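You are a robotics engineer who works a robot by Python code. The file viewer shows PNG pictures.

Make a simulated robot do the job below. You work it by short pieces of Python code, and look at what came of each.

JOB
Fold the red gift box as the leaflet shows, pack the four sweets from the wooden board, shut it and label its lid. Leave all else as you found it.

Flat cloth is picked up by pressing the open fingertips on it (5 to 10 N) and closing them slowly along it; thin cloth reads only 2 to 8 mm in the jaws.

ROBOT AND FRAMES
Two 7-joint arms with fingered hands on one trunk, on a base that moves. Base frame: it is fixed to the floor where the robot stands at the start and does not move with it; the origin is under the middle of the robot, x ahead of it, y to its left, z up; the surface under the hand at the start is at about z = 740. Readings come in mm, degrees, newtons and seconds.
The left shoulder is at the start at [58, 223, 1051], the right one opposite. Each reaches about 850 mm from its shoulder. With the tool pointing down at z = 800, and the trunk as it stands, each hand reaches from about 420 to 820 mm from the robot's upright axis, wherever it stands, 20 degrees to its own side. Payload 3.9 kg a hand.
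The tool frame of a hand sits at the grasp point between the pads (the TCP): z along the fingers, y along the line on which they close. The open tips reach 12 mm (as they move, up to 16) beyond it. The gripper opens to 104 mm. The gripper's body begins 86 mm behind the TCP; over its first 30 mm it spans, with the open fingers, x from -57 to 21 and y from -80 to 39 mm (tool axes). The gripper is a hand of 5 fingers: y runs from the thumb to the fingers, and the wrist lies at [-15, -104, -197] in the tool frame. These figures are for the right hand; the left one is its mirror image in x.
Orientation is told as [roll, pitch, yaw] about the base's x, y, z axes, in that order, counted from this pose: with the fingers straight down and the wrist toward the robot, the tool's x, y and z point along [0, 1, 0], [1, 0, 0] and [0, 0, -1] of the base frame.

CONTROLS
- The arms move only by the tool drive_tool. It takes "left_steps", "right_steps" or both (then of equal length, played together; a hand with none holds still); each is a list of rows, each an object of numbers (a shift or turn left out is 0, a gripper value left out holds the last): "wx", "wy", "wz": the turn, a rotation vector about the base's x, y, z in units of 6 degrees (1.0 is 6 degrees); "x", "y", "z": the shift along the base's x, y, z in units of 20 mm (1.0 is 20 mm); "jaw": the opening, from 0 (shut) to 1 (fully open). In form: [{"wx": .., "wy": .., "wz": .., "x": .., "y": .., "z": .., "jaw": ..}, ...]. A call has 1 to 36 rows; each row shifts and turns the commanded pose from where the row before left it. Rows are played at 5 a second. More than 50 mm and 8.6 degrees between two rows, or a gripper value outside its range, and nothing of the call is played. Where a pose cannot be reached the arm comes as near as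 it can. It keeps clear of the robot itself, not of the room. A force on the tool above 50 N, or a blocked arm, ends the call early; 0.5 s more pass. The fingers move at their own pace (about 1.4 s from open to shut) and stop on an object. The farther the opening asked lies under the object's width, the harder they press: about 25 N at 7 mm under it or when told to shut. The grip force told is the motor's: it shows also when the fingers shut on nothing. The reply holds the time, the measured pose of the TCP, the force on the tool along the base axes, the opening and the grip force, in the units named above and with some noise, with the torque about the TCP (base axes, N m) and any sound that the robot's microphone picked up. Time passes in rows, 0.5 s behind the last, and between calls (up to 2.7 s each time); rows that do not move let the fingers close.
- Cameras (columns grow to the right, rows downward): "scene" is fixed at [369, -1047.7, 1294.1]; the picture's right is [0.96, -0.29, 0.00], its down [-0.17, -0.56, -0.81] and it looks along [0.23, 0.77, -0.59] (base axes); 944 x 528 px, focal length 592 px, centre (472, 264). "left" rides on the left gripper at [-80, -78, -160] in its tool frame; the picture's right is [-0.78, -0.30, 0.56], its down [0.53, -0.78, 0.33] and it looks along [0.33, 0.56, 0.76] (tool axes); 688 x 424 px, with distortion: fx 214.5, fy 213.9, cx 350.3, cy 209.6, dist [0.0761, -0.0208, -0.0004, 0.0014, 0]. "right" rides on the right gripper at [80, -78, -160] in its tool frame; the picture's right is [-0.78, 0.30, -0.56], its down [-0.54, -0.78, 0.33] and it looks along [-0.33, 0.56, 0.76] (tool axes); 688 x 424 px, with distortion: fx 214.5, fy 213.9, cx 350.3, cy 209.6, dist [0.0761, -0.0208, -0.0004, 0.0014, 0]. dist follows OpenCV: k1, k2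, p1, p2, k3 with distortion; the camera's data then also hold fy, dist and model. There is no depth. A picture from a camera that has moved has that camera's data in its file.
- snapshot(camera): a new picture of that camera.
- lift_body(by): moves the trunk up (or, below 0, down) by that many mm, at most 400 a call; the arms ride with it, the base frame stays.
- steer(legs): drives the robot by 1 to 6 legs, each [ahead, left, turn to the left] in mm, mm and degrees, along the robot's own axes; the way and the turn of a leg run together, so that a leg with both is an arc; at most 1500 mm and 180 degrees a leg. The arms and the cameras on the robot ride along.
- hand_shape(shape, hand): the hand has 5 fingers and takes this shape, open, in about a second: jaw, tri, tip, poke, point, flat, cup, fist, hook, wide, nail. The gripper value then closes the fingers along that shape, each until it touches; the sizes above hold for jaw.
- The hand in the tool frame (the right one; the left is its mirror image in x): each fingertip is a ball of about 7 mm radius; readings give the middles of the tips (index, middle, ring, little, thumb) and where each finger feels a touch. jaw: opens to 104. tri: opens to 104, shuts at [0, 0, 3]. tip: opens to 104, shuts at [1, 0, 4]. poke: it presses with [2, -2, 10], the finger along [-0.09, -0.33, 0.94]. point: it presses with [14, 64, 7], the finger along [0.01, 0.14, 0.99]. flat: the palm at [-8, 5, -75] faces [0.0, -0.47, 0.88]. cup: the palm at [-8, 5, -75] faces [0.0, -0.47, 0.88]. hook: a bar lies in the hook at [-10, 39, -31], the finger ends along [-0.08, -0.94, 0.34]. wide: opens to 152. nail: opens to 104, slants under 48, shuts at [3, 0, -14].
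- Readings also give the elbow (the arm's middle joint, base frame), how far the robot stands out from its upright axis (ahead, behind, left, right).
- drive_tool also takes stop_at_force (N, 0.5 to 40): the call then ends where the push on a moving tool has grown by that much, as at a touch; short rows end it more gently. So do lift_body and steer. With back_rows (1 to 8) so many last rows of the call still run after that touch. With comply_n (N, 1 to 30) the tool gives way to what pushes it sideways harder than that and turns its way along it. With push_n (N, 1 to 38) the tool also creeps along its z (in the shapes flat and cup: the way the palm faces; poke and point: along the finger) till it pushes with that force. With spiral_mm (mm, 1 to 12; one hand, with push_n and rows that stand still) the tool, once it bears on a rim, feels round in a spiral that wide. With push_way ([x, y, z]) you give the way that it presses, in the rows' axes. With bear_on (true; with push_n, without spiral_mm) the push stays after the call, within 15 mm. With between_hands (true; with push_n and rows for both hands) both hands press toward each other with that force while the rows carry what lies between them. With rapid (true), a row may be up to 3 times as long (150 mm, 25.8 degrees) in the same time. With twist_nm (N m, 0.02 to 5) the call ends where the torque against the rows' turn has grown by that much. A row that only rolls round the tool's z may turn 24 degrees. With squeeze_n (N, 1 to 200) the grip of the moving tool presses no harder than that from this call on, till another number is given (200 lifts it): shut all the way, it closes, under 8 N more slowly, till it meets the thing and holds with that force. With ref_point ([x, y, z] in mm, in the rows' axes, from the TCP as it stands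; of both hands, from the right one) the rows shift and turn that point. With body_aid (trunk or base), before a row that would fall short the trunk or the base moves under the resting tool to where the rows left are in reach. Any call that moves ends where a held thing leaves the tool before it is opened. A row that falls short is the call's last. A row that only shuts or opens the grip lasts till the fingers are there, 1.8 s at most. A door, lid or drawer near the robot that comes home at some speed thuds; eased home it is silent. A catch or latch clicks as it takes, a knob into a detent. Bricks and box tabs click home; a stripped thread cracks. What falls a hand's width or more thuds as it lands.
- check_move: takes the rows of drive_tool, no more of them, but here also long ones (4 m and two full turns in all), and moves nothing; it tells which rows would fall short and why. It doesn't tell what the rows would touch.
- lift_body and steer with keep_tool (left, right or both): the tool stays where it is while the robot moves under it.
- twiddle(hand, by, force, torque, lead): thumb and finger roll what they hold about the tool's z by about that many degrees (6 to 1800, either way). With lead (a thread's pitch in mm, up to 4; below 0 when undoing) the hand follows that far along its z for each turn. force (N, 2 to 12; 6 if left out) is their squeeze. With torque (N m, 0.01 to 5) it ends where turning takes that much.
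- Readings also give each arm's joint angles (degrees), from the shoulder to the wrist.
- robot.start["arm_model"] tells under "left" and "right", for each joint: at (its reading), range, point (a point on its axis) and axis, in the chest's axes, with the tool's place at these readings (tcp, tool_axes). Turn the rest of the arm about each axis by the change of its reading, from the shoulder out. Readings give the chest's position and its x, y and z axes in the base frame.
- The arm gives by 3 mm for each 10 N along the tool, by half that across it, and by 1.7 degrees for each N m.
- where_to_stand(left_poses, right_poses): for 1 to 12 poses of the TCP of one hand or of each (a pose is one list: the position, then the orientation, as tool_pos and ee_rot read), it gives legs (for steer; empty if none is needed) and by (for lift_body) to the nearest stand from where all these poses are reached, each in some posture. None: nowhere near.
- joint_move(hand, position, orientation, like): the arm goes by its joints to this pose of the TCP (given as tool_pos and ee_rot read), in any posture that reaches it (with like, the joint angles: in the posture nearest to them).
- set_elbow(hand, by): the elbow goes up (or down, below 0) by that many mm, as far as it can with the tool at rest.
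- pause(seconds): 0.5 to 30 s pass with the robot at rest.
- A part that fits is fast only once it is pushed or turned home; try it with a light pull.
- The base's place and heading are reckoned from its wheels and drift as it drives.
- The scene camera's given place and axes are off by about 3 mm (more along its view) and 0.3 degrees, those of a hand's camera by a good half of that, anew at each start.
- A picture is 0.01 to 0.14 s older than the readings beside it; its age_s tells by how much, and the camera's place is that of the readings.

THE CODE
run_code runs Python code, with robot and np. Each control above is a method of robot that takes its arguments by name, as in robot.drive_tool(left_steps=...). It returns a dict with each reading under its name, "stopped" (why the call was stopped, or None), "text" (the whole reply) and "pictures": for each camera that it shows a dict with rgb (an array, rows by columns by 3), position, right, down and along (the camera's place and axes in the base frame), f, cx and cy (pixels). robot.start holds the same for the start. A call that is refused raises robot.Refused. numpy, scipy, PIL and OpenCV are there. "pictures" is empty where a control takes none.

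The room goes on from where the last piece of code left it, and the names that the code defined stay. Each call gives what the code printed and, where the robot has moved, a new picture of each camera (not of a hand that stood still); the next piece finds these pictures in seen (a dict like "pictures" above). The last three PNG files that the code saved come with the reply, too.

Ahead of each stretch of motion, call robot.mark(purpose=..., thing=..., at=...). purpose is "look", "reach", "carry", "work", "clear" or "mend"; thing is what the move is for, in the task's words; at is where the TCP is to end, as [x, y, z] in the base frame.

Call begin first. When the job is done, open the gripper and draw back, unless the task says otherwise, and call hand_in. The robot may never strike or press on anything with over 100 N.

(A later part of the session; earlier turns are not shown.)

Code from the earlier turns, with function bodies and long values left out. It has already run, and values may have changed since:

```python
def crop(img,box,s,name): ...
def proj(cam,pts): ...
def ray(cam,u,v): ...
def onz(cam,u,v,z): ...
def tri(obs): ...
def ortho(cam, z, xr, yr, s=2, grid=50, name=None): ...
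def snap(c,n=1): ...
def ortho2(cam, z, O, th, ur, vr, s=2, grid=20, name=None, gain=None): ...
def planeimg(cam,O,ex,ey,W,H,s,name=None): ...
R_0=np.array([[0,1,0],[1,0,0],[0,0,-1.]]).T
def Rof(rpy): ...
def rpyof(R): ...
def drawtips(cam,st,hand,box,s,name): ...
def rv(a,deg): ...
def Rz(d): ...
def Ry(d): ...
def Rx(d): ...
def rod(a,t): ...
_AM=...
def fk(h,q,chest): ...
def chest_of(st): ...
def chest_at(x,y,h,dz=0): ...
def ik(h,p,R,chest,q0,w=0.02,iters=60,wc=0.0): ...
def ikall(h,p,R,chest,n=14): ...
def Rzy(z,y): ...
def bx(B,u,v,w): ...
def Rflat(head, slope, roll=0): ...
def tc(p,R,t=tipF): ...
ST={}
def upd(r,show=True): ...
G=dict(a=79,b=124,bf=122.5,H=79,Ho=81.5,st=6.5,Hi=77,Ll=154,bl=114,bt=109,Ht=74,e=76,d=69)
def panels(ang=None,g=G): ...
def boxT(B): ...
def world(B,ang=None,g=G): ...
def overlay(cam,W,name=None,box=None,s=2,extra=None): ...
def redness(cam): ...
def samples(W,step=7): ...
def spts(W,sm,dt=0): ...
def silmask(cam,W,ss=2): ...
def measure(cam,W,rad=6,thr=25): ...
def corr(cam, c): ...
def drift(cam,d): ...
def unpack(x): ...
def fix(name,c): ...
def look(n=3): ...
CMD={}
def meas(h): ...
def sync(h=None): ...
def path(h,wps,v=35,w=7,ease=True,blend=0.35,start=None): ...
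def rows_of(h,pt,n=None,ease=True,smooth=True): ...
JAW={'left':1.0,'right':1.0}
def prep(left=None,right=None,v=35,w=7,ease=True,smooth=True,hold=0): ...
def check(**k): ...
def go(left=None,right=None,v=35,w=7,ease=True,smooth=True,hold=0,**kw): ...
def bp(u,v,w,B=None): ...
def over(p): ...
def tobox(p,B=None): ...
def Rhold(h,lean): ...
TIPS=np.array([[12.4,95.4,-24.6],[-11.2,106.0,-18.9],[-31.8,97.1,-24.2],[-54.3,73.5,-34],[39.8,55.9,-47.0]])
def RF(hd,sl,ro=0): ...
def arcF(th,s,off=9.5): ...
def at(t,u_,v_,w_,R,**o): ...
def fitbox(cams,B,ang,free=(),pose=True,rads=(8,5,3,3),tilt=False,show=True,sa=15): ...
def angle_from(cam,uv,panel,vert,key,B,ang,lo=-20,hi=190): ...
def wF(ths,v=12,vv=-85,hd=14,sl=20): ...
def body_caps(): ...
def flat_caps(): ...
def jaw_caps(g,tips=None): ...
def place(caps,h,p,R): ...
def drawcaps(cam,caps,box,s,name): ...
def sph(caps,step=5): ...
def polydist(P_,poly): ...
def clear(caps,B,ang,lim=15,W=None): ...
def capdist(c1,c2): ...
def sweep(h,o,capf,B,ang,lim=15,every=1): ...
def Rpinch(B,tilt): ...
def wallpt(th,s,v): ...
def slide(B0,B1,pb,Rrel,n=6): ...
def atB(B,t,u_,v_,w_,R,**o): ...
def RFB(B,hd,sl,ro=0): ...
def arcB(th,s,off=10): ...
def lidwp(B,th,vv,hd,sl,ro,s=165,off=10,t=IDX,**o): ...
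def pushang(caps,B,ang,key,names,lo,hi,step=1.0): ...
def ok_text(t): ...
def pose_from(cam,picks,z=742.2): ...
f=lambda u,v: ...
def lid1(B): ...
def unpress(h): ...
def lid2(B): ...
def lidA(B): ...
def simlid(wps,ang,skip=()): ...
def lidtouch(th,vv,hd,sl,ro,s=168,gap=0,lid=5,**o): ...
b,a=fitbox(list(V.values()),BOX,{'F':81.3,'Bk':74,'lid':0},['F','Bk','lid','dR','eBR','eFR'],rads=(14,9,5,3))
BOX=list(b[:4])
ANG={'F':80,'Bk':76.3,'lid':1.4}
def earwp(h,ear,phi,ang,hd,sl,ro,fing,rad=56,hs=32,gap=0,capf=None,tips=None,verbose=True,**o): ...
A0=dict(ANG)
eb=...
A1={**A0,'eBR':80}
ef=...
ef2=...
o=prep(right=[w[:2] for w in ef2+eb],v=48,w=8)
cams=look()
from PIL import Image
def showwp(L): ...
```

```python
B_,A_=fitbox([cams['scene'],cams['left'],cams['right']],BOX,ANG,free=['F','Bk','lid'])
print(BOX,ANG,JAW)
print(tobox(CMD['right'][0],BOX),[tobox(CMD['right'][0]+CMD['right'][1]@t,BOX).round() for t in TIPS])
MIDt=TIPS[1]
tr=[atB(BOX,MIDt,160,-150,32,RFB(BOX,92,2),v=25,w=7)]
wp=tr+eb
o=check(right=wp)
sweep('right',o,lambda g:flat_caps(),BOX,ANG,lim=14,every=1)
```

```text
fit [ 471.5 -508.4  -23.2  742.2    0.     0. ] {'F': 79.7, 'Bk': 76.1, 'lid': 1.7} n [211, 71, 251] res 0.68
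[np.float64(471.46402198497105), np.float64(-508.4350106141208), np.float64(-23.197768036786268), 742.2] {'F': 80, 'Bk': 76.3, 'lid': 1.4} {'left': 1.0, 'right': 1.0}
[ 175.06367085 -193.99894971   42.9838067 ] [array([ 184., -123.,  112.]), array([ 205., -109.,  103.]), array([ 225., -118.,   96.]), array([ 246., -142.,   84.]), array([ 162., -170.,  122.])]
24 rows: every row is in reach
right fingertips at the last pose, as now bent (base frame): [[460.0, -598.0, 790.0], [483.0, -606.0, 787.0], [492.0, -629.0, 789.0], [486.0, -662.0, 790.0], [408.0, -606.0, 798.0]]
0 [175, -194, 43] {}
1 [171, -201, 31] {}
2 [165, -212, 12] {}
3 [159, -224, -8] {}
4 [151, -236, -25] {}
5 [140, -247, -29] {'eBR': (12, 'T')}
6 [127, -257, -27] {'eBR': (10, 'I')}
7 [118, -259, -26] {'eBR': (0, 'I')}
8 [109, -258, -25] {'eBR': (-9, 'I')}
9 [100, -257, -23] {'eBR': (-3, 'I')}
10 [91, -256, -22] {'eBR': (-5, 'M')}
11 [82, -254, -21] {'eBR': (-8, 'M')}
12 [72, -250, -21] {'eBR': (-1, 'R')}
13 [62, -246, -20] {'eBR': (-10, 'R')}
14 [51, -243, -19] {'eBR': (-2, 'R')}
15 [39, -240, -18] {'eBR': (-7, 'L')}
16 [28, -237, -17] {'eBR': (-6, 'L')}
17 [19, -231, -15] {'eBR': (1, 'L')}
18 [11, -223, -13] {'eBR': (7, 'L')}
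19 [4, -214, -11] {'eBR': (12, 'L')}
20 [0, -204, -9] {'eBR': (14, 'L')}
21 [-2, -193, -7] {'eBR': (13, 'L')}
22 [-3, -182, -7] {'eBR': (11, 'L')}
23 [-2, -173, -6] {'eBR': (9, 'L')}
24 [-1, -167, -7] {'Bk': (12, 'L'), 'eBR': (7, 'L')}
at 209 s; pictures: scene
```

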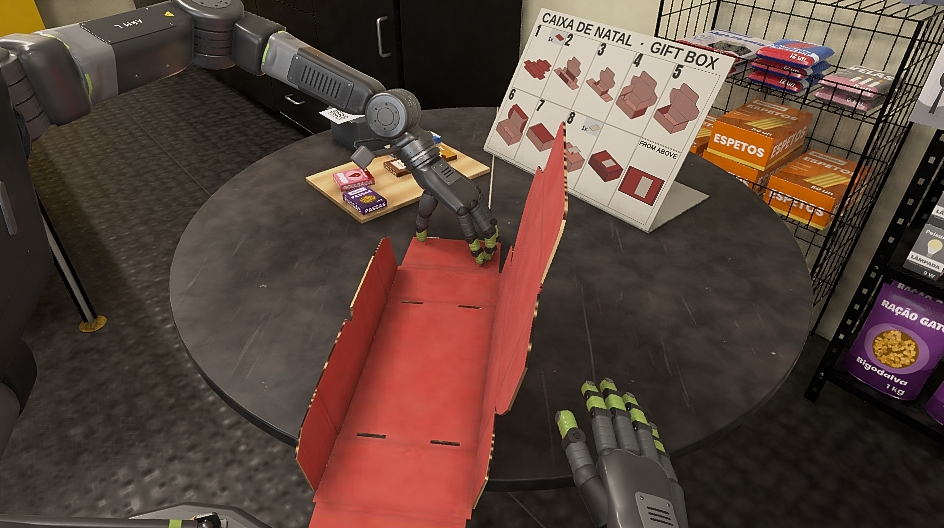

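```python
robot.mark(purpose='work',thing='back right ear of the red gift box',at=[float(x) for x in eb[-1][0]])
r=go(right=wp,hold=2)
cams=look()
a=dict(ANG);a['eBR']=130
B_,A_=fitbox([cams['scene'],cams['left'],cams['right']],BOX,a,free=['F','Bk','lid','eBR'])
overlay(cams['scene'],world(B_,A_),'s.png');overlay(cams['right'],world(B_,A_),'r.png',box=(0,0,688,424),s=2)
```

```text
t 214.9 stopped: None
  left [567.5, -278.9, 752.2] [0.1, -1.9, -47.9] F [-1.3, 0.5, 13.4] M [-0.03, -0.13, -0.23] gap 93.9 0.1 q [102, 52, -112, 87, 108, -32, -24]
  right [406.7, -662.3, 735.9] [-0.2, -18.5, 42.5] F [-1.0, -0.6, 0.1] M [-0.01, -0.05, -0.03] gap 96.2 0.0 q [37, 65, -55, 129, 35, -34, 27]
  > left_mean force: [-0.71, 0.16, 13.47]
  > left_touch: [-, [9.4, 62.1, 11.9], -, -, [-3.6, -64.2, 8.5]]
  > right_mean force: [-0.49, -0.64, -0.18]
  > right_touch: [-, [-14.2, 115.5, -20.6], -, -, -]
  > right joints allow a turn about the tool's z of: [110.0, -20.0]
   right rows 26 off [ 2.1 -0.5 -0.6] 0.6
fit [ 468.6 -507.6  -23.1  742.2    0.     0. ] {'F': 81.0, 'Bk': 63.5, 'lid': 20.3, 'eBR': 130.0} n [168, 59, 191] res 0.76
s.png box (261, 95, 579, 528) scale 2.54
r.png box (0, 0, 688, 424) scale 2
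at 217 s; pictures: scene, right, s.png, r.png
```

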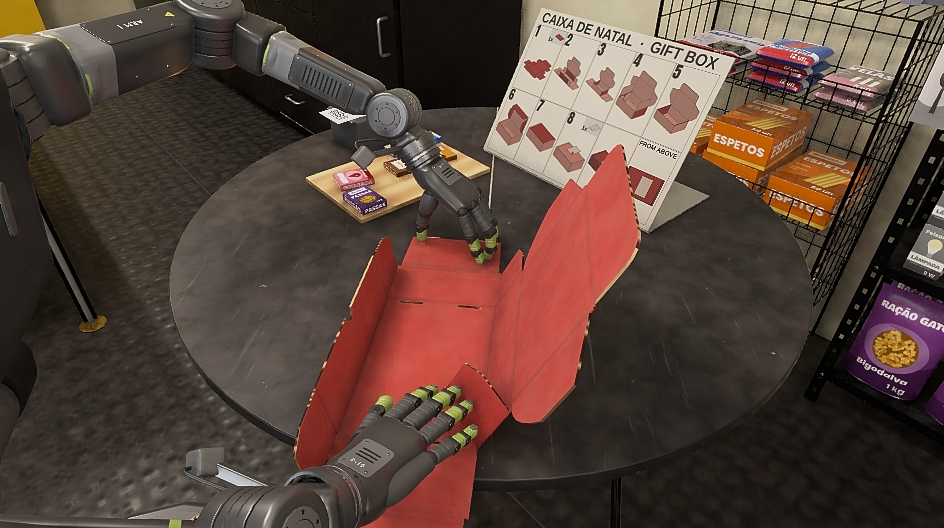

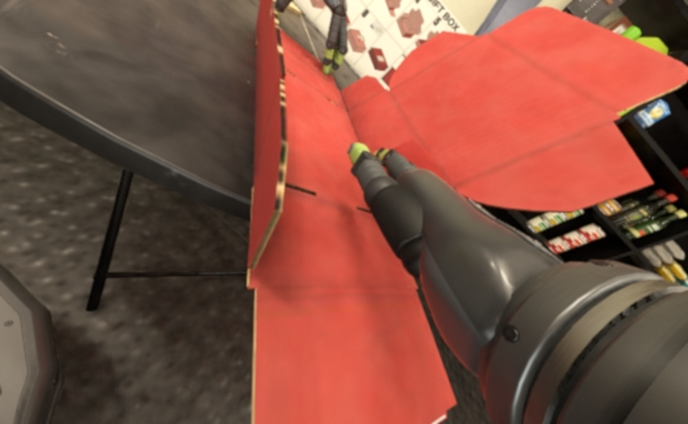

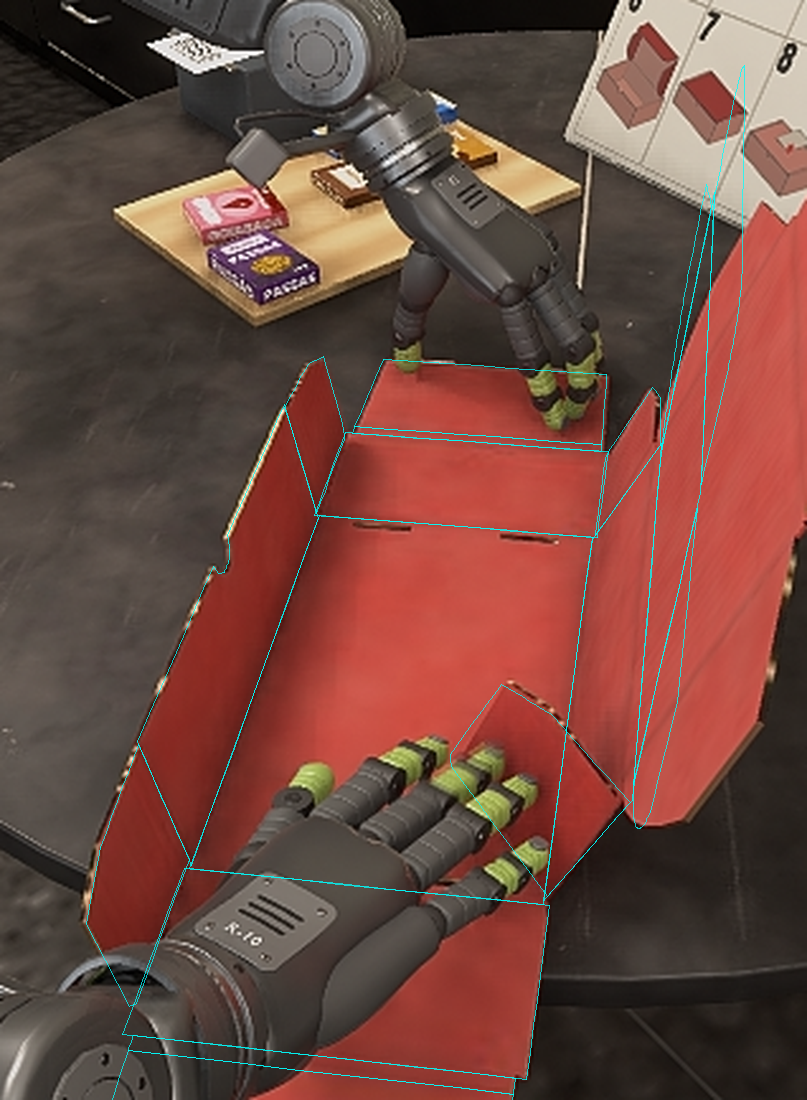

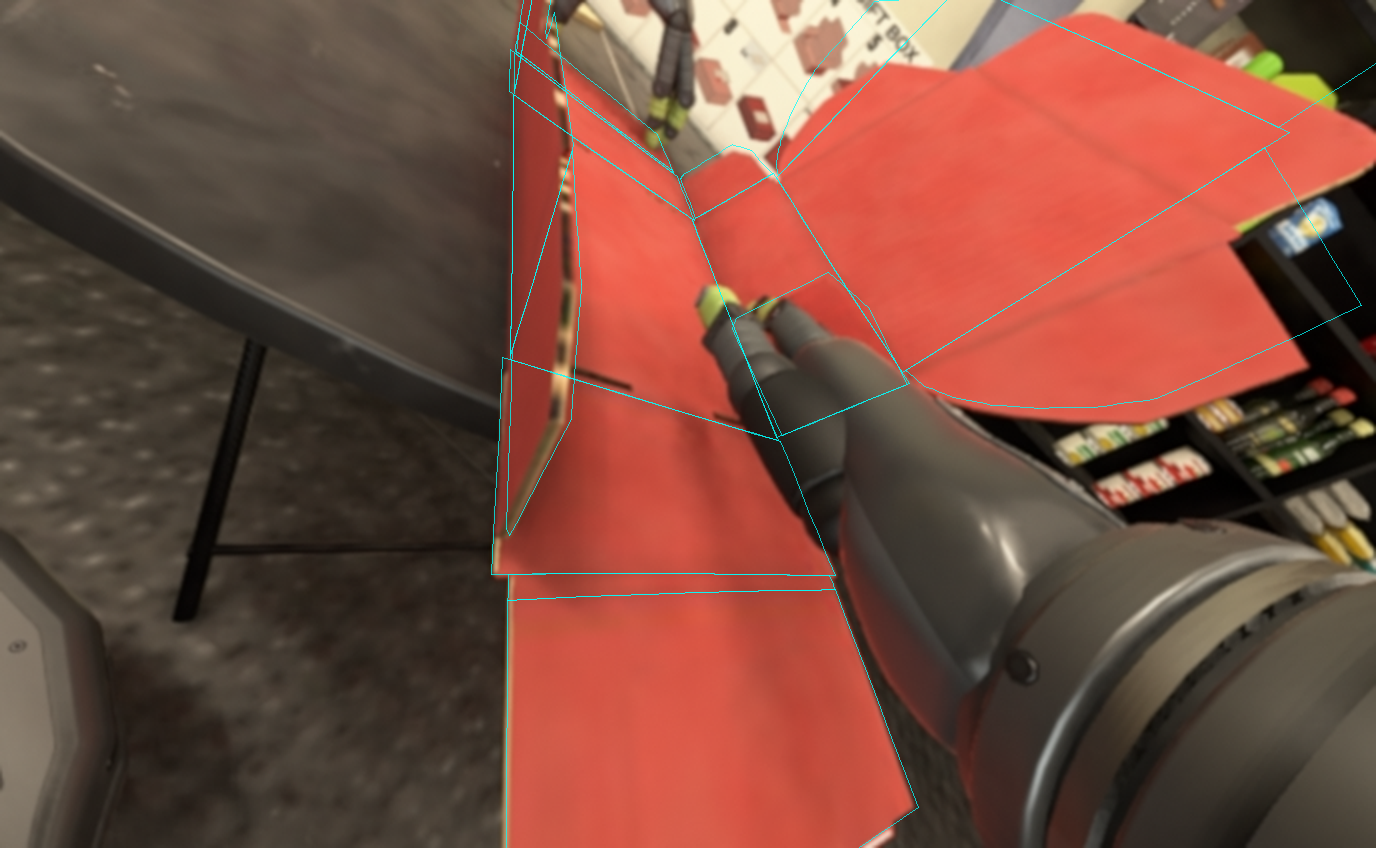

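```python
a=dict(ANG);a.update(eBR=130,Bk=63,lid=0)
B_,A_=fitbox([cams['scene'],cams['left'],cams['right']],B_,a,free=['F','Bk','lid','eBR'])
overlay(cams['scene'],world(B_,A_),'s.png');overlay(cams['left'],world(B_,A_),'l.png',box=(0,0,688,424),s=2)
```

```text
fit [ 468.4 -508.1  -23.3  742.2    0.     0. ] {'F': 80.9, 'Bk': 63.1, 'lid': 0.3, 'eBR': 130.0} n [145, 68, 286] res 0.63
s.png box (260, 119, 666, 528) scale 2.689
l.png box (0, 0, 688, 424) scale 2
at 217 s; pictures: s.png, l.png
```

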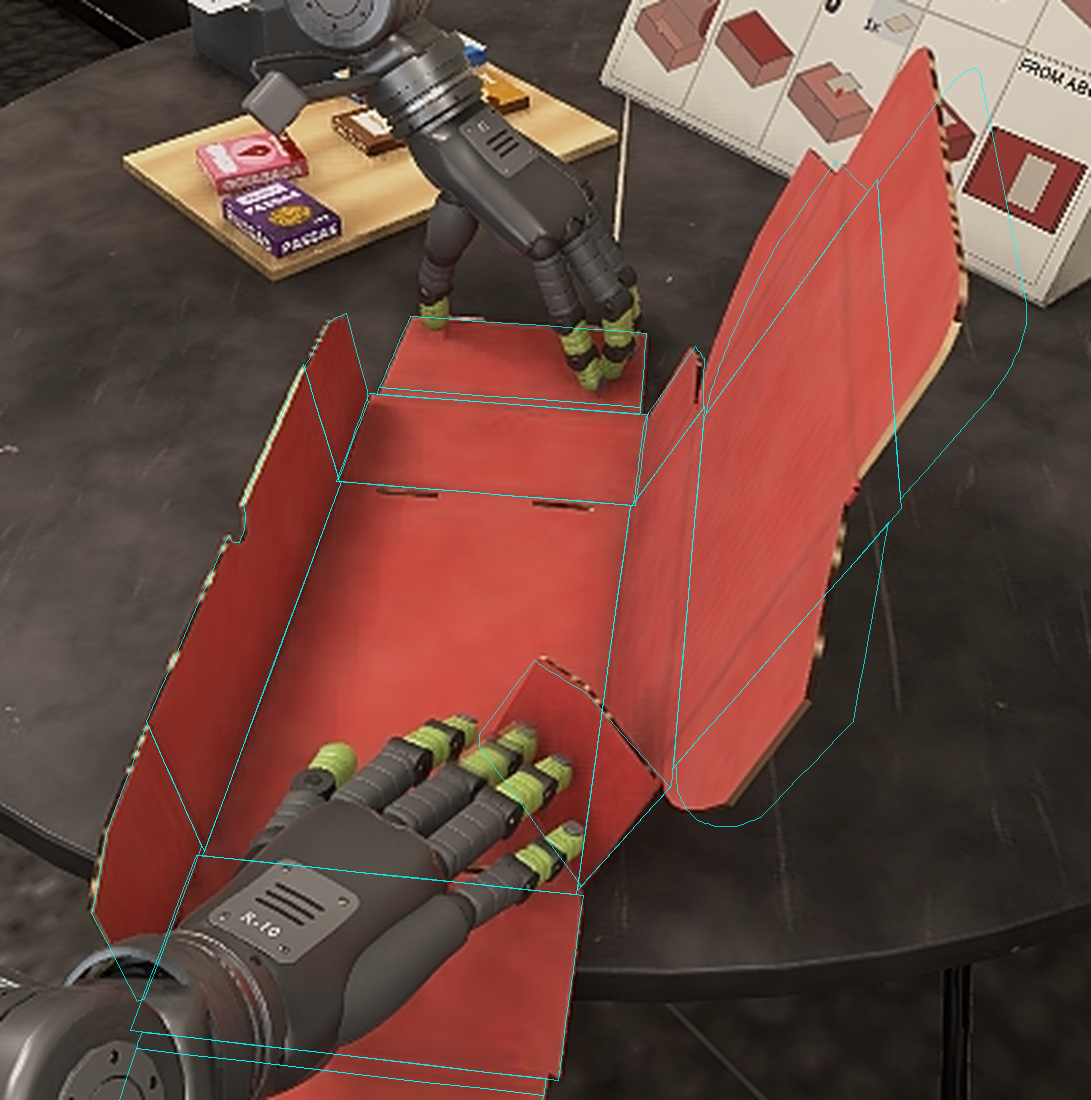

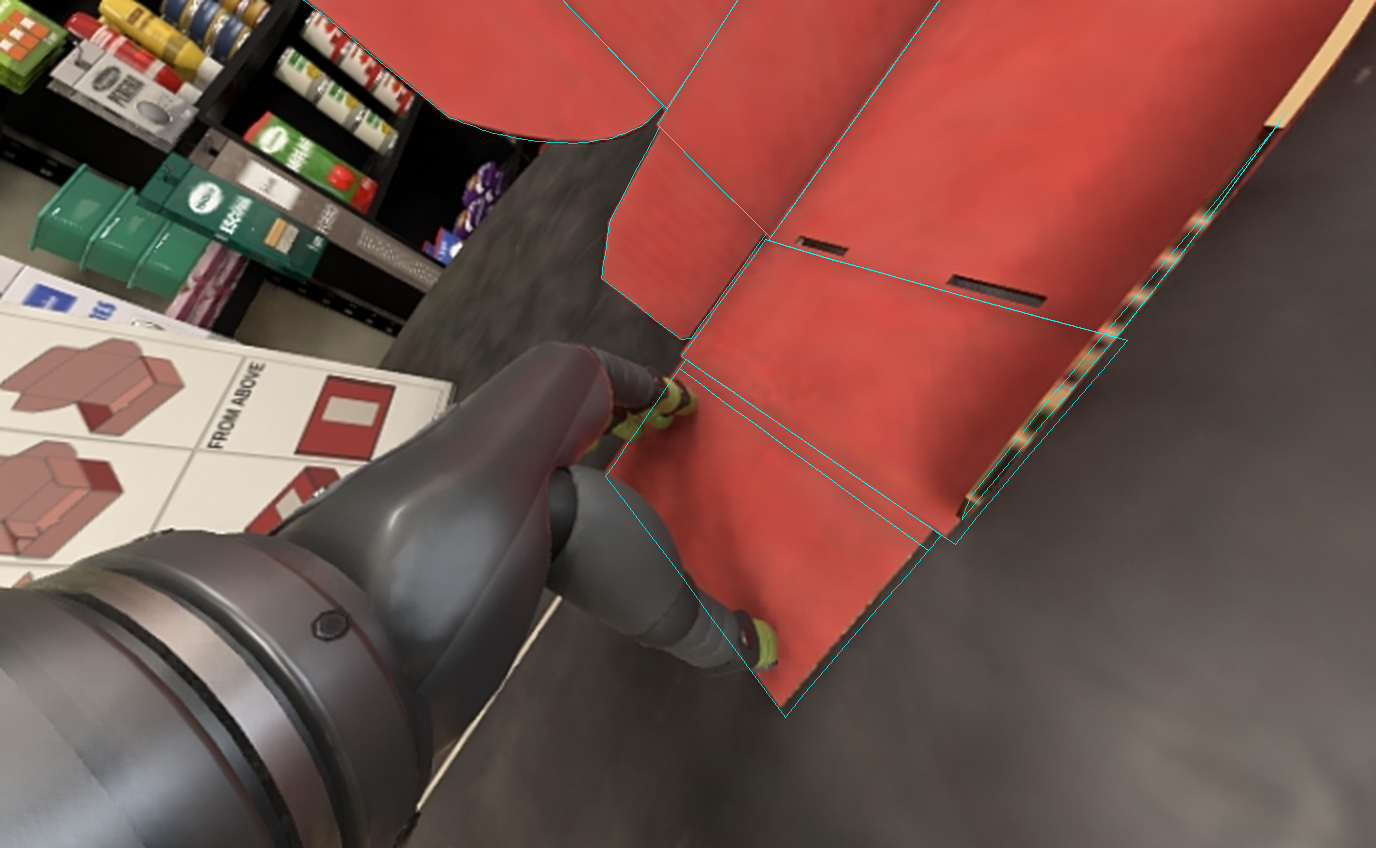

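```python
a=dict(ANG);a.update(eBR=76,Bk=73)
wp=[atB(BOX,MIDt,34,-125,44,RFB(BOX,72,10,-3),v=18),atB(BOX,MIDt,10,-185,50,RFB(BOX,85,10,-20),v=28,w=8),atB(BOX,MIDt,-45,-226,52,RFB(BOX,100,10,-40),v=30,w=8),atB(BOX,MIDt,-105,-222,48,RFB(BOX,110,10,-55),v=30,w=8)]
print(np.round(rpyof(RFB(BOX,110,10,-55))),np.round(rpyof(ef[0][1])))
o=check(right=wp+ef[:1])
sweep('right',o,lambda g:flat_caps(),BOX,a,lim=25,every=1)
for p,R,_ in ef: print([tobox(p+R@t,BOX).round().astype(int).tolist() for t in TIPS], clear(place(flat_caps(),'right',p,R),BOX,a,20))
```

```text
[-54.  -6. 110.] [-54.  -6.  88.]
15 rows: every row is in reach
right fingertips at the last pose, as now bent (base frame): [[275.0, -632.0, 771.0], [293.0, -624.0, 788.0], [302.0, -636.0, 807.0], [306.0, -662.0, 827.0], [240.0, -669.0, 757.0]]
0 [-1, -167, -7] {'Bk': (15, 'L'), 'eBR': (-11, 'Mp')}
1 [-1, -178, -7] {'Bk': (21, 'R'), 'eBR': (-10, 'Mp')}
2 [-2, -194, -7] {'eBR': (-9, 'R')}
3 [-1, -213, -7] {'eBR': (-9, 'M')}
4 [3, -235, -5] {'eBR': (-3, 'M')}
5 [8, -258, -3] {'eBR': (15, 'M')}
6 [12, -279, 0] {}
7 [11, -290, 2] {}
8 [8, -300, 5] {}
9 [4, -307, 8] {'iR': (22, 'T')}
10 [-5, -305, 11] {'iR': (20, 'T')}
11 [-18, -298, 14] {'eFR': (17, 'M')}
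12 [-33, -290, 15] {'eFR': (16, 'R')}
13 [-49, -282, 15] {'eFR': (6, 'R')}
14 [-64, -275, 14] {'eFR': (5, 'R')}
15 [-74, -270, 13] {'eFR': (8, 'R')}
[[-133, -191, 28], [-119, -177, 45], [-108, -184, 64], [-94, -207, 85], [-151, -239, 14]] {'eFR': (8, 'R')}
[[-84, -193, 35], [-70, -178, 52], [-59, -185, 70], [-45, -208, 91], [-103, -240, 21]] {'eFR': (-10, 'I')}
[[-57, -180, 36], [-44, -164, 52], [-32, -172, 71], [-17, -194, 92], [-74, -228, 22]] {'eFR': (16, 'I'), 'sR': (18, 'T'), 'iR': (12, 'T')}
[[-43, -161, 36], [-30, -145, 53], [-19, -152, 71], [-3, -173, 93], [-58, -210, 22]] {'eFR': (17, 'T'), 'oR': (13, 'T'), 'sR': (12, 'T'), 'iR': (12, 'T')}
[[-43, -137, 39], [-31, -121, 56], [-19, -127, 75], [-1, -147, 96], [-54, -187, 26]] {'eFR': (18, 'T'), 'oR': (16, 'T'), 'sR': (19, 'T')}
[[-49, -118, 42], [-39, -101, 59], [-26, -106, 77], [-7, -125, 98], [-57, -169, 28]] {'eFR': (15, 'T'), 'oR': (18, 'T')}
[[-61, -104, 42], [-50, -86, 59], [-38, -91, 77], [-19, -109, 99], [-67, -154, 28]] {'F': (15, 'I'), 'eFR': (6, 'T'), 'oR': (18, 'T')}
at 219 s; pictures: scene
```

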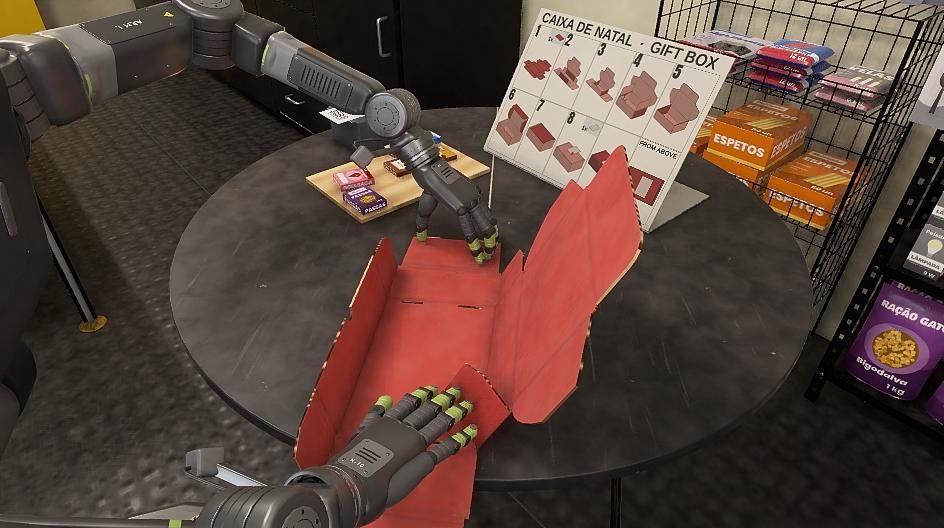

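```python
wp=[atB(BOX,MIDt,36,-125,44,RFB(BOX,69,10,-3),v=18),atB(BOX,MIDt,12,-185,50,RFB(BOX,76,10,-20),v=28,w=8),atB(BOX,MIDt,-45,-228,52,RFB(BOX,83,10,-40),v=30,w=8),atB(BOX,MIDt,-112,-226,48,RFB(BOX,88,10,-55),v=28,w=8),atB(BOX,MIDt,-126,-180,45,RFB(BOX,88,10,-55),v=22,w=8)]
o=prep(right=wp)
sweep('right',o,lambda g:flat_caps(),BOX,a,lim=20,every=1)
robot.mark(purpose='reach',thing='front right ear of the red gift box',at=[float(x) for x in wp[-1][0]])
r=go(right=wp)
cams=look()
a=dict(ANG);a.update(eBR=76,Bk=73,lid=0)
B_,A_=fitbox([cams['scene'],cams['left'],cams['right']],B_,a,free=['F','Bk','lid','eBR','oR'])
overlay(cams['scene'],world(B_,A_),'s.png');overlay(cams['right'],world(B_,A_),'r.png',box=(0,0,688,424),s=2)
```

```text
0 [-1, -167, -7] {'Bk': (15, 'L'), 'eBR': (-11, 'Mp')}
1 [-2, -178, -7] {'eBR': (-10, 'Mp')}
2 [-4, -194, -7] {'eBR': (-9, 'R')}
3 [-4, -214, -7] {'eBR': (-9, 'M')}
4 [-3, -240, -5] {'eBR': (3, 'M')}
5 [-1, -267, -2] {}
6 [-5, -288, 1] {}
7 [-12, -305, 5] {}
8 [-23, -318, 8] {}
9 [-40, -322, 12] {}
10 [-58, -317, 14] {}
11 [-71, -304, 15] {'eFR': (18, 'R')}
12 [-77, -286, 14] {'eFR': (13, 'R')}
13 [-81, -273, 13] {'eFR': (15, 'R')}
t 223.1 stopped: None
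  left [567.4, -278.4, 752.2] [0.2, -1.7, -47.7] F [1.1, 0.5, 13.7] M [0.05, 0.01, -0.11] gap 93.7 0.1 q [102, 52, -113, 87, 108, -32, -24]
  right [292.7, -735.1, 753.5] [-54.5, -6.8, 87.7] F [-0.1, -0.3, -0.8] M [-0.01, 0.01, 0.02] gap 96.2 0.0 q [74, 96, -125, 144, -78, -22, 62]
  > left_touch: [-, [9.3, 61.9, 12.0], -, -, [-4.8, -64.5, 7.4]]
  > right hand out of reach, approached as far as the arm can: row 13 (row 13: joint 4 at its end (1 is at the shoulder); short by 8.0 mm and 0.0 degrees)
  > right joints allow a turn about the tool's z of: [160.0, 0.0]
   right rows 13 off [ 3.4 -7.5 -2.5] 0.4
fit [ 470.  -509.8  -23.4  742.2    0.     0. ] {'F': 80.0, 'Bk': 62.8, 'lid': 1.4, 'eBR': 76.0, 'oR': -1.4} n [233, 72, 186] res 0.69
s.png box (262, 118, 666, 528) scale 2.683
r.png box (0, 0, 688, 424) scale 2
at 225 s; pictures: scene, right, s.png, r.png
```

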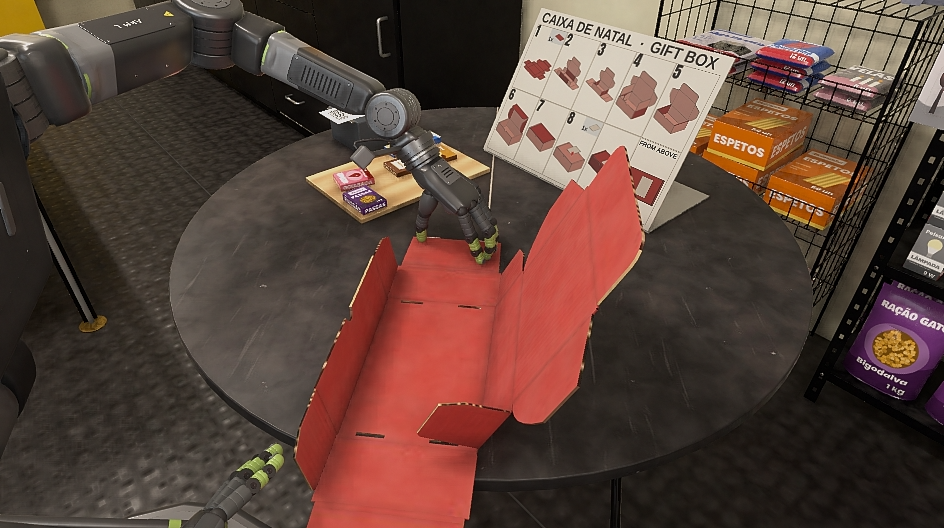

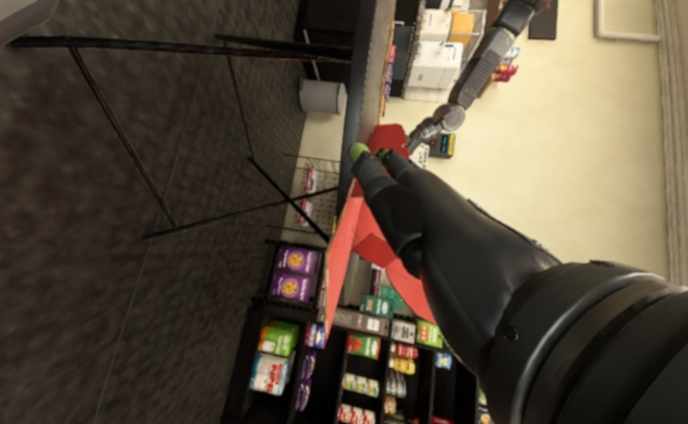

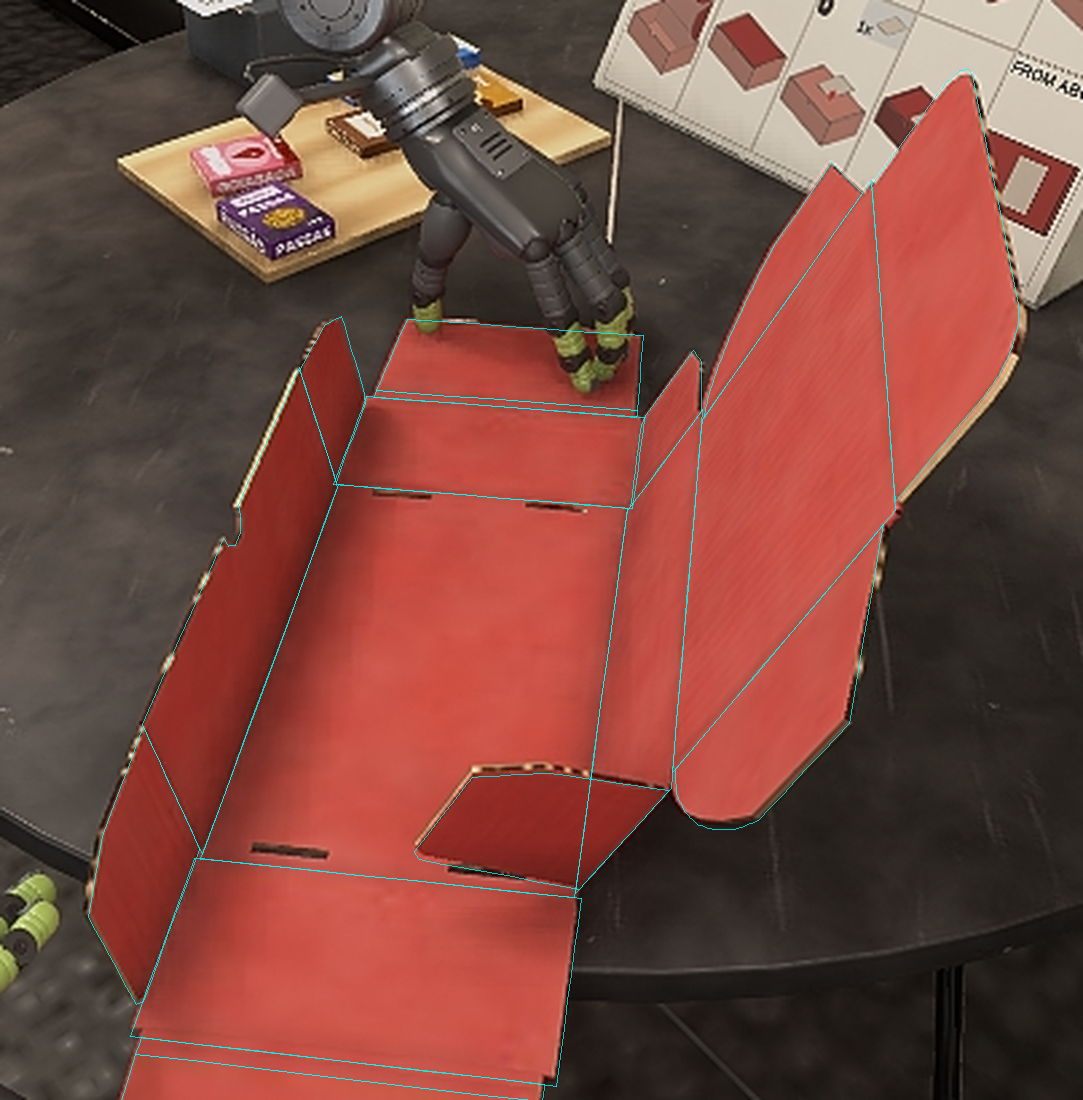

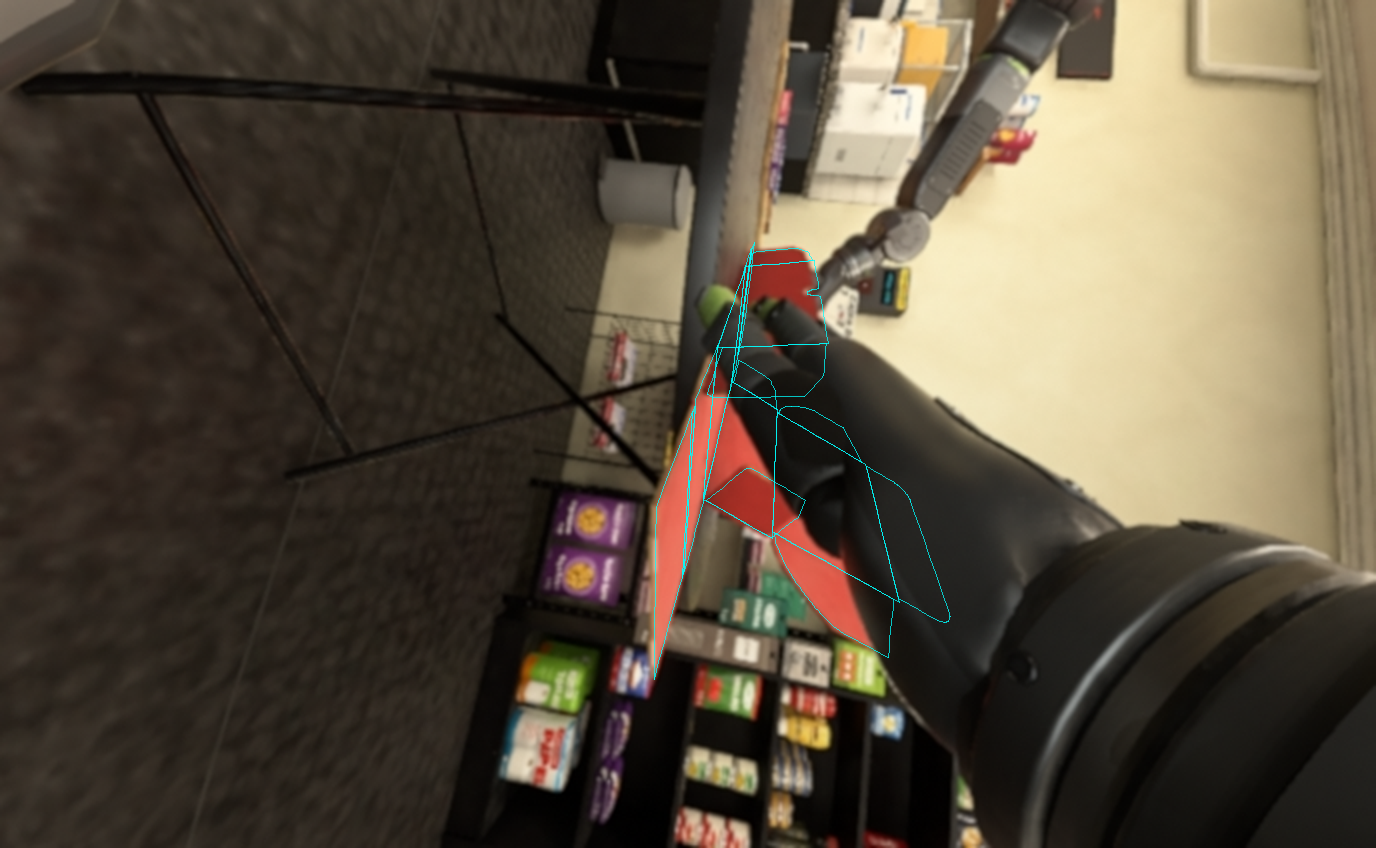

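```python
BOX=[float(x) for x in B_[:4]];ANG=dict(F=80,Bk=62.8,lid=1.4,eBR=76)
print(BOX);ch=chest_of(ST);print(ch)
print(_AM['left']['rg'].T,_AM['right']['rg'].T)
for h in('left','right'):
    pp,RR,pts,axs=fk(h,np.array(ST[h+'_joint angles']),ch);print(h,pp.round(),pts.round(),np.linalg.norm(pts[5]-pts[1]))
for v in (15,40):
  for tilt in (0,5,15):
    p=bp(-80,v,50);R=Rpinch(BOX,tilt)
    q,ep,er,pts=ik('left',p,R,ch,ST['left_joint angles'],iters=150);print(v,tilt,p.round(),q.round(),round(ep,1),round(er,1),pts[3].round())
```

```text
[470.02513448622, -509.7968053820444, -23.36051506635726, 742.2]
(array([ 7.0000e-01, -5.1210e+02,  1.0575e+03]), array([[ 9.863e-01,  4.600e-03,  1.647e-01],
       [-4.400e-03,  1.000e+00, -1.600e-03],
       [-1.647e-01,  8.000e-04,  9.863e-01]]))
[[ -66.  -23. -147.    2. -164. -115. -172.]
 [ 170.  147.  147.  144.  164.  115.  172.]] [[ -66.  -23. -147.    2. -164. -115. -172.]
 [ 170.  147.  147.  144.  164.  115.  172.]]
left [ 566. -277.  753.] [[  40. -357. 1051.]
 [  40. -287. 1051.]
 [ 101. -210. 1054.]
 [ 257.  -42. 1052.]
 [ 344.  -76. 1019.]
 [ 503. -185.  947.]
 [ 526. -211.  904.]] 485.17982452153603
right [ 290. -734.  755.] [[   38.  -664.  1052.]
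 [   38.  -733.  1052.]
 [   29.  -831.  1056.]
 [   17. -1061.  1049.]
 [   59. -1001.   982.]
 [  134.  -847.   869.]
 [  171.  -812.   848.]] 235.48024066524118
15 0 [ 403. -464.  793.] [ 104.   35. -108.  130.   45.  -68.   84.] 0.0 0.0 [ 319. -116. 1067.]
15 5 [ 403. -464.  793.] [  99.   37. -106.  133.   36.  -71.   86.] 0.0 0.0 [ 314. -107. 1045.]
15 15 [ 403. -464.  793.] [  88.   40. -101.  137.   18.  -75.   86.] 0.1 0.0 [297. -91. 995.]
40 0 [ 412. -441.  793.] [ 105.   40. -110.  130.   45.  -64.   81.] 0.1 0.0 [ 305.  -94. 1071.]
40 5 [ 412. -441.  793.] [ 100.   42. -107.  133.   36.  -67.   83.] 0.2 0.0 [ 298.  -84. 1050.]
40 15 [ 412. -441.  793.] [  89.   46. -102.  137.   18.  -70.   83.] 0.0 0.0 [ 279.  -68. 1002.]
at 225 s; pictures: none, as the robot has not moved
```

```python
TO=np.array([[6,59,3],[-11,59,4],[-28,60,0],[-43,57,-19],[0,-60,2.]]);TS=np.array([[6,7,4],[-11,7,4],[-27,8,0],[-42,10,-12],[0,-8,3.]])
def jt(g,h='right'): return (TS+(TO-TS)*g)*(np.array([-1,1,1.]) if h=='left' else 1)
def Rside(B,psi,hd=90,ro=0): return Rz(B[2]+hd)@Ry(-psi)@R_0@Rz(ro)
def sw(s,w,u=0,B=None,side='R'): return bp(u,(-1 if side=='R' else 1)*(G['b']+s),w,B or BOX)
def fin(s,w,psi,hd=90,g=1,u=10,**o):
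    R=Rside(BOX,psi,hd);return (sw(s,w,u)-R@jt(g)[1],R,dict(o,jaw=g))
seq=[(135,-45,60),(130,0,60),(110,70,60),(65,120,62),(10,137,62),(-33,126,60),(-52,92,37),(-48,54,9),(-16,35,0)]
for hd in (90,75,60):
    q=np.array(ST['right_joint angles'],float);print('hd',hd)
    for s,w,psi in seq:
        p,R,_=fin(s,w,psi,hd,g=1 if s>-20 and w!=35 else .5)
        q,ep,er,pts=ik('right',p,R,ch,q,iters=150);print(' ',s,w,psi,p.round(),q.round(),round(ep,1),round(er,1),pts[3].round(),pts[5].round())
```

```text
hd 90
  135 -45 60 [ 354. -776.  649.] [  72.   58. -144.   84. -123.  -83.  169.] 20.6 13.2 [  191. -1006.   952.] [ 234. -957.  656.]
  130 0 60 [ 356. -772.  694.] [  78.   64. -144.   93. -125.  -78.  169.] 22.4 14.0 [  174. -1023.   979.] [ 233. -949.  691.]
  110 70 60 [ 364. -753.  764.] [  88.   72. -144.  107. -125.  -68.  169.] 27.6 15.5 [  146. -1041.  1013.] [ 237. -921.  750.]
  65 120 62 [ 382. -711.  813.] [  96.   71. -144.  116. -119.  -60.  169.] 25.7 13.8 [  152. -1040.  1030.] [ 259. -879.  797.]
  10 137 62 [ 404. -660.  830.] [ 102.   64. -144.  119. -111.  -54.  169.] 17.8 10.0 [  189. -1025.  1043.] [ 291. -841.  824.]
  -33 126 60 [ 426. -610.  842.] [ 107.   56. -144.  119. -102.  -51.  169.] 10.8 6.6 [ 231. -998. 1062.] [ 324. -803.  850.]
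  -52 92 37 [ 430. -601.  818.] [ 118.   53. -144.  122.  -91.  -22.  169.] 5.9 3.9 [ 235. -991. 1103.] [ 346. -781.  914.]
  -48 54 9 [ 426. -609.  796.] [ 129.   41. -144.  118.  -61.    6.  155.] 0.3 0.2 [ 266. -942. 1162.] [ 388. -738.  974.]
  -16 35 0 [ 414. -638.  782.] [ 130.   42. -144.  119.  -75.   15.  169.] 0.3 0.2 [ 262. -945. 1165.] [ 387. -740.  979.]
hd 75
  135 -45 60 [ 348. -770.  649.] [  70.   60. -144.   89. -114.  -82.  169.] 6.2 3.9 [  183. -1011.   952.] [ 209. -942.  658.]
  130 0 60 [ 350. -765.  694.] [  77.   67. -144.   99. -117.  -76.  169.] 6.8 4.1 [  161. -1030.   984.] [ 210. -936.  700.]
  110 70 60 [ 358. -747.  764.] [  89.   76. -144.  113. -118.  -63.  169.] 9.3 5.1 [  121. -1049.  1020.] [ 215. -913.  766.]
  65 120 62 [ 377. -704.  813.] [  98.   76. -144.  121. -114.  -55.  169.] 5.3 2.8 [  127. -1049.  1033.] [ 241. -878.  810.]
  10 137 62 [ 399. -653.  830.] [  91.   71. -130.  123. -108.  -47.  167.] 0.0 0.1 [  152. -1040.  1022.] [ 272. -838.  830.]
  -33 126 60 [ 423. -605.  842.] [  87.   65. -120.  124.  -94.  -40.  157.] 0.0 0.0 [  185. -1023.  1008.] [ 296. -789.  851.]
  -52 92 37 [ 425. -595.  818.] [ 101.   62. -123.  129.  -42.  -21.  119.] 0.0 0.0 [  208. -1014.  1046.] [ 311. -762.  913.]
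  -48 54 9 [ 420. -602.  796.] [ 129.   40. -144.  126.   22.  -18.   85.] 0.2 0.1 [ 269. -935. 1168.] [ 349. -716.  974.]
  -16 35 0 [ 408. -631.  782.] [ 129.   42. -143.  125.   55.  -21.   52.] 0.1 0.0 [ 263. -944. 1164.] [ 354. -722.  979.]
hd 60
  135 -45 60 [ 344. -761.  649.] [  54.   65. -124.   96. -109.  -76.  162.] 0.0 0.0 [  137. -1023.   934.] [ 174. -906.  657.]
  130 0 60 [ 346. -757.  694.] [  56.   72. -120.  106. -111.  -69.  161.] 0.0 0.0 [  114. -1041.   964.] [ 176. -902.  702.]
  110 70 60 [ 354. -738.  764.] [  60.   81. -114.  120. -109.  -58.  159.] 0.0 0.0 [   84. -1055.  1002.] [ 184. -883.  772.]
  65 120 62 [ 373. -696.  813.] [  61.   80. -108.  129. -100.  -52.  150.] 0.0 0.0 [   92. -1053.  1000.] [ 203. -841.  813.]
  10 137 62 [ 395. -646.  830.] [  61.   72. -103.  132.  -86.  -49.  136.] 0.0 0.0 [  128. -1039.   974.] [ 225. -791.  830.]
  -33 126 60 [ 421. -599.  842.] [ 63.  63. -98. 132. -69. -46. 122.] 0.0 0.0 [  168. -1018.   952.] [ 251. -745.  851.]
  -52 92 37 [ 421. -587.  818.] [  80.   60. -103.  137.  -19.  -43.   91.] 0.1 0.0 [  206. -1007.   986.] [ 268. -720.  913.]
  -48 54 9 [ 416. -593.  796.] [ 103.   50. -111.  132.   35.  -49.   69.] 0.0 0.0 [ 263. -972. 1058.] [ 318. -686.  974.]
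  -16 35 0 [ 404. -623.  782.] [ 105.   51. -113.  130.   48.  -50.   59.] 0.0 0.0 [ 256. -978. 1067.] [ 329. -697.  979.]
at 225 s; pictures: none, as the robot has not moved
```

```python
for hd in (90,75):
  for q0 in ([60,60,-110,90,57,80,-11],[30,60,-60,100,10,70,0]):
    q=np.array(q0,float);print('hd',hd)
    for s,w,psi in seq:
        p,R,_=fin(s,w,psi,hd,g=1 if s>-20 and w!=35 else .5)
        q,ep,er,pts=ik('right',p,R,ch,q,iters=150);print(' ',s,w,psi,p.round(),q.round(),round(ep,1),round(er,1),pts[3].round(),pts[5].round())
q=np.array(ST['right_joint angles'],float)
for p,R,_ in ef:
    q,ep,er,pts=ik('right',p,R,ch,q,iters=150);print(p.round(),q.round(),round(ep,1),round(er,1),pts[3].round(),pts[5].round())
```

```text
hd 90
  135 -45 60 [ 354. -776.  649.] [  59.   62. -118.   74.   38.   80.   17.] 0.1 0.0 [  160. -1015.   935.] [ 279. -987.  657.]
  130 0 60 [ 356. -772.  694.] [  62.   69. -114.   85.   33.   73.   20.] 0.0 0.0 [  138. -1034.   964.] [ 281. -983.  702.]
  110 70 60 [ 364. -753.  764.] [  68.   78. -109.   99.   30.   63.   26.] 0.0 0.0 [  109. -1050.  1000.] [ 289. -964.  772.]
  65 120 62 [ 382. -711.  813.] [  70.   78. -104.  107.   32.   54.   28.] 0.0 0.0 [  111. -1050.  1005.] [ 307. -921.  813.]
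  10 137 62 [ 404. -660.  830.] [  71.   72. -100.  111.   36.   45.   26.] 0.0 0.0 [  138. -1041.   992.] [ 329. -871.  830.]
  -33 126 60 [ 426. -610.  842.] [ 72.  66. -96. 113.  40.  34.  24.] 0.0 0.0 [  169. -1026.   980.] [ 351. -821.  851.]
  -52 92 37 [ 430. -601.  818.] [  96.   63. -114.  118.   25.   10.   47.] 0.0 0.0 [  201. -1018.  1035.] [ 363. -792.  913.]
  -48 54 9 [ 426. -609.  796.] [ 118.   49. -129.  118.   94.  -17.   -6.] 0.3 0.0 [ 254. -972. 1113.] [ 387. -738.  974.]
  -16 35 0 [ 414. -638.  782.] [ 116.   51. -125.  119.   92.  -29.   -4.] 0.2 0.0 [ 249. -980. 1103.] [ 386. -740.  979.]
hd 90
  135 -45 60 [ 354. -776.  649.] [ 28.  63. -70.  74.  14.  73.  31.] 0.0 0.0 [   96. -1017.   897.] [ 279. -987.  657.]
  130 0 60 [ 356. -772.  694.] [ 28.  69. -68.  85.  16.  68.  32.] 0.0 0.0 [   87. -1034.   929.] [ 281. -983.  702.]
  110 70 60 [ 364. -753.  764.] [ 31.  77. -66.  99.  19.  60.  35.] 0.0 0.0 [   77. -1049.   971.] [ 289. -964.  772.]
  65 120 62 [ 382. -711.  813.] [ 35.  77. -63. 107.  20.  50.  37.] 0.0 0.0 [   84. -1049.   973.] [ 307. -921.  813.]
  10 137 62 [ 404. -660.  830.] [ 39.  71. -62. 111.  19.  40.  40.] 0.0 0.0 [  106. -1038.   949.] [ 329. -871.  830.]
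  -33 126 60 [ 426. -610.  842.] [ 46.  64. -64. 113.  15.  28.  45.] 0.0 0.0 [  137. -1021.   929.] [ 351. -821.  851.]
  -52 92 37 [ 430. -601.  818.] [  86.   64. -102.  118.   -7.   10.   77.] 0.0 0.0 [  191. -1021.  1012.] [ 363. -792.  913.]
  -48 54 9 [ 426. -609.  796.] [ 129.   41. -144.  118.  -61.    6.  155.] 0.3 0.2 [ 266. -942. 1162.] [ 388. -738.  974.]
  -16 35 0 [ 414. -638.  782.] [ 130.   42. -144.  119.  -75.   15.  169.] 0.3 0.2 [ 262. -945. 1165.] [ 387. -740.  979.]
hd 75
  135 -45 60 [ 348. -770.  649.] [  53.   66. -115.   86.   51.   73.    2.] 0.0 0.0 [  132. -1026.   938.] [ 221. -954.  657.]
  130 0 60 [ 350. -765.  694.] [  54.   73. -111.   96.   48.   66.    3.] 0.0 0.0 [  111. -1042.   968.] [ 223. -949.  702.]
  110 70 60 [ 358. -747.  764.] [  59.   82. -106.  110.   48.   56.    5.] 0.0 0.0 [   83. -1055.  1005.] [ 231. -931.  772.]
  65 120 62 [ 377. -704.  813.] [  61.   82. -101.  119.   53.   47.    2.] 0.0 0.0 [   87. -1055.  1007.] [ 250. -888.  813.]
  10 137 62 [ 399. -653.  830.] [ 61.  75. -96. 123.  64.  38.  -7.] 0.0 0.0 [  116. -1045.   987.] [ 272. -838.  830.]
  -33 126 60 [ 423. -605.  842.] [ 61.  68. -90. 124.  79.  29. -21.] 0.0 0.0 [  149. -1029.   964.] [ 296. -789.  851.]
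  -52 92 37 [ 425. -595.  818.] [  93.   63. -114.  129.  146.   18.  -72.] 0.0 0.0 [  197. -1019.  1027.] [ 311. -762.  913.]
  -48 54 9 [ 420. -602.  796.] [ 124.   44. -144.  122.  161.    9.  -62.] 10.9 9.4 [ 263. -956. 1139.] [ 362. -744.  946.]
  -16 35 0 [ 408. -631.  782.] [ 123.   47. -144.  117.  161.   -3.  -64.] 21.3 16.0 [ 256. -967. 1128.] [ 382. -769.  936.]
hd 75
  135 -45 60 [ 348. -770.  649.] [ 16.  66. -65.  86.  30.  63.  15.] 0.0 0.0 [   63. -1026.   905.] [ 221. -954.  657.]
  130 0 60 [ 350. -765.  694.] [ 16.  73. -63.  96.  34.  58.  13.] 0.0 0.0 [   58. -1041.   939.] [ 223. -949.  702.]
  110 70 60 [ 358. -747.  764.] [ 17.  81. -60. 110.  40.  51.  11.] 0.0 0.0 [   55. -1054.   986.] [ 231. -931.  772.]
  65 120 62 [ 377. -704.  813.] [ 20.  80. -56. 119.  45.  41.   9.] 0.0 0.0 [   61. -1054.   983.] [ 250. -888.  813.]
  10 137 62 [ 399. -653.  830.] [ 24.  72. -53. 123.  49.  29.   4.] 0.0 0.0 [   77. -1041.   943.] [ 272. -838.  830.]
  -33 126 60 [ 423. -605.  842.] [ 27.  62. -49. 124.  54.  13.  -2.] 0.0 0.0 [  100. -1016.   896.] [ 296. -789.  851.]
  -52 92 37 [ 425. -595.  818.] [ 27.  52. -35. 129.  54. -29.   1.] 0.0 0.0 [ 115. -986.  857.] [ 311. -762.  913.]
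  -48 54 9 [ 420. -602.  796.] [ 47.  45. -43. 126.  56. -67.   9.] 0.2 0.0 [ 195. -954.  867.] [ 349. -716.  974.]
  -16 35 0 [ 408. -631.  782.] [ 49.  47. -45. 125.  59. -74.   9.] 0.0 0.0 [ 199. -963.  881.] [ 355. -722.  979.]
[ 297. -727.  756.] [ 27.  93. -78. 141. -83. -24.  70.] 7.6 2.2 [   41. -1062.  1049.] [ 145. -850.  859.]
[ 342. -748.  763.] [ 32.  93. -72. 139. -72. -17.  67.] 0.0 0.0 [   43. -1062.  1052.] [ 185. -860.  877.]
[ 375. -745.  763.] [ 35.  89. -68. 134. -67.  -9.  66.] 0.0 0.0 [   54. -1061.  1033.] [ 223. -863.  878.]
[ 398. -732.  764.] [ 46.  84. -75. 131. -48.  -5.  48.] 0.1 0.1 [   71. -1058.  1014.] [ 250. -855.  878.]
[ 415. -709.  767.] [ 69.  80. -95. 128. -34.  -3.  36.] 0.1 0.0 [  101. -1053.  1011.] [ 275. -842.  882.]
[ 422. -686.  770.] [  79.   76. -104.  127.  -30.   -2.   33.] 0.0 0.0 [  127. -1047.  1012.] [ 293. -828.  884.]
[ 421. -667.  770.] [  82.   73. -108.  127.  -28.   -3.   32.] 0.0 0.0 [  144. -1042.  1013.] [ 296. -813.  884.]
at 225 s; pictures: none, as the robot has not moved
```

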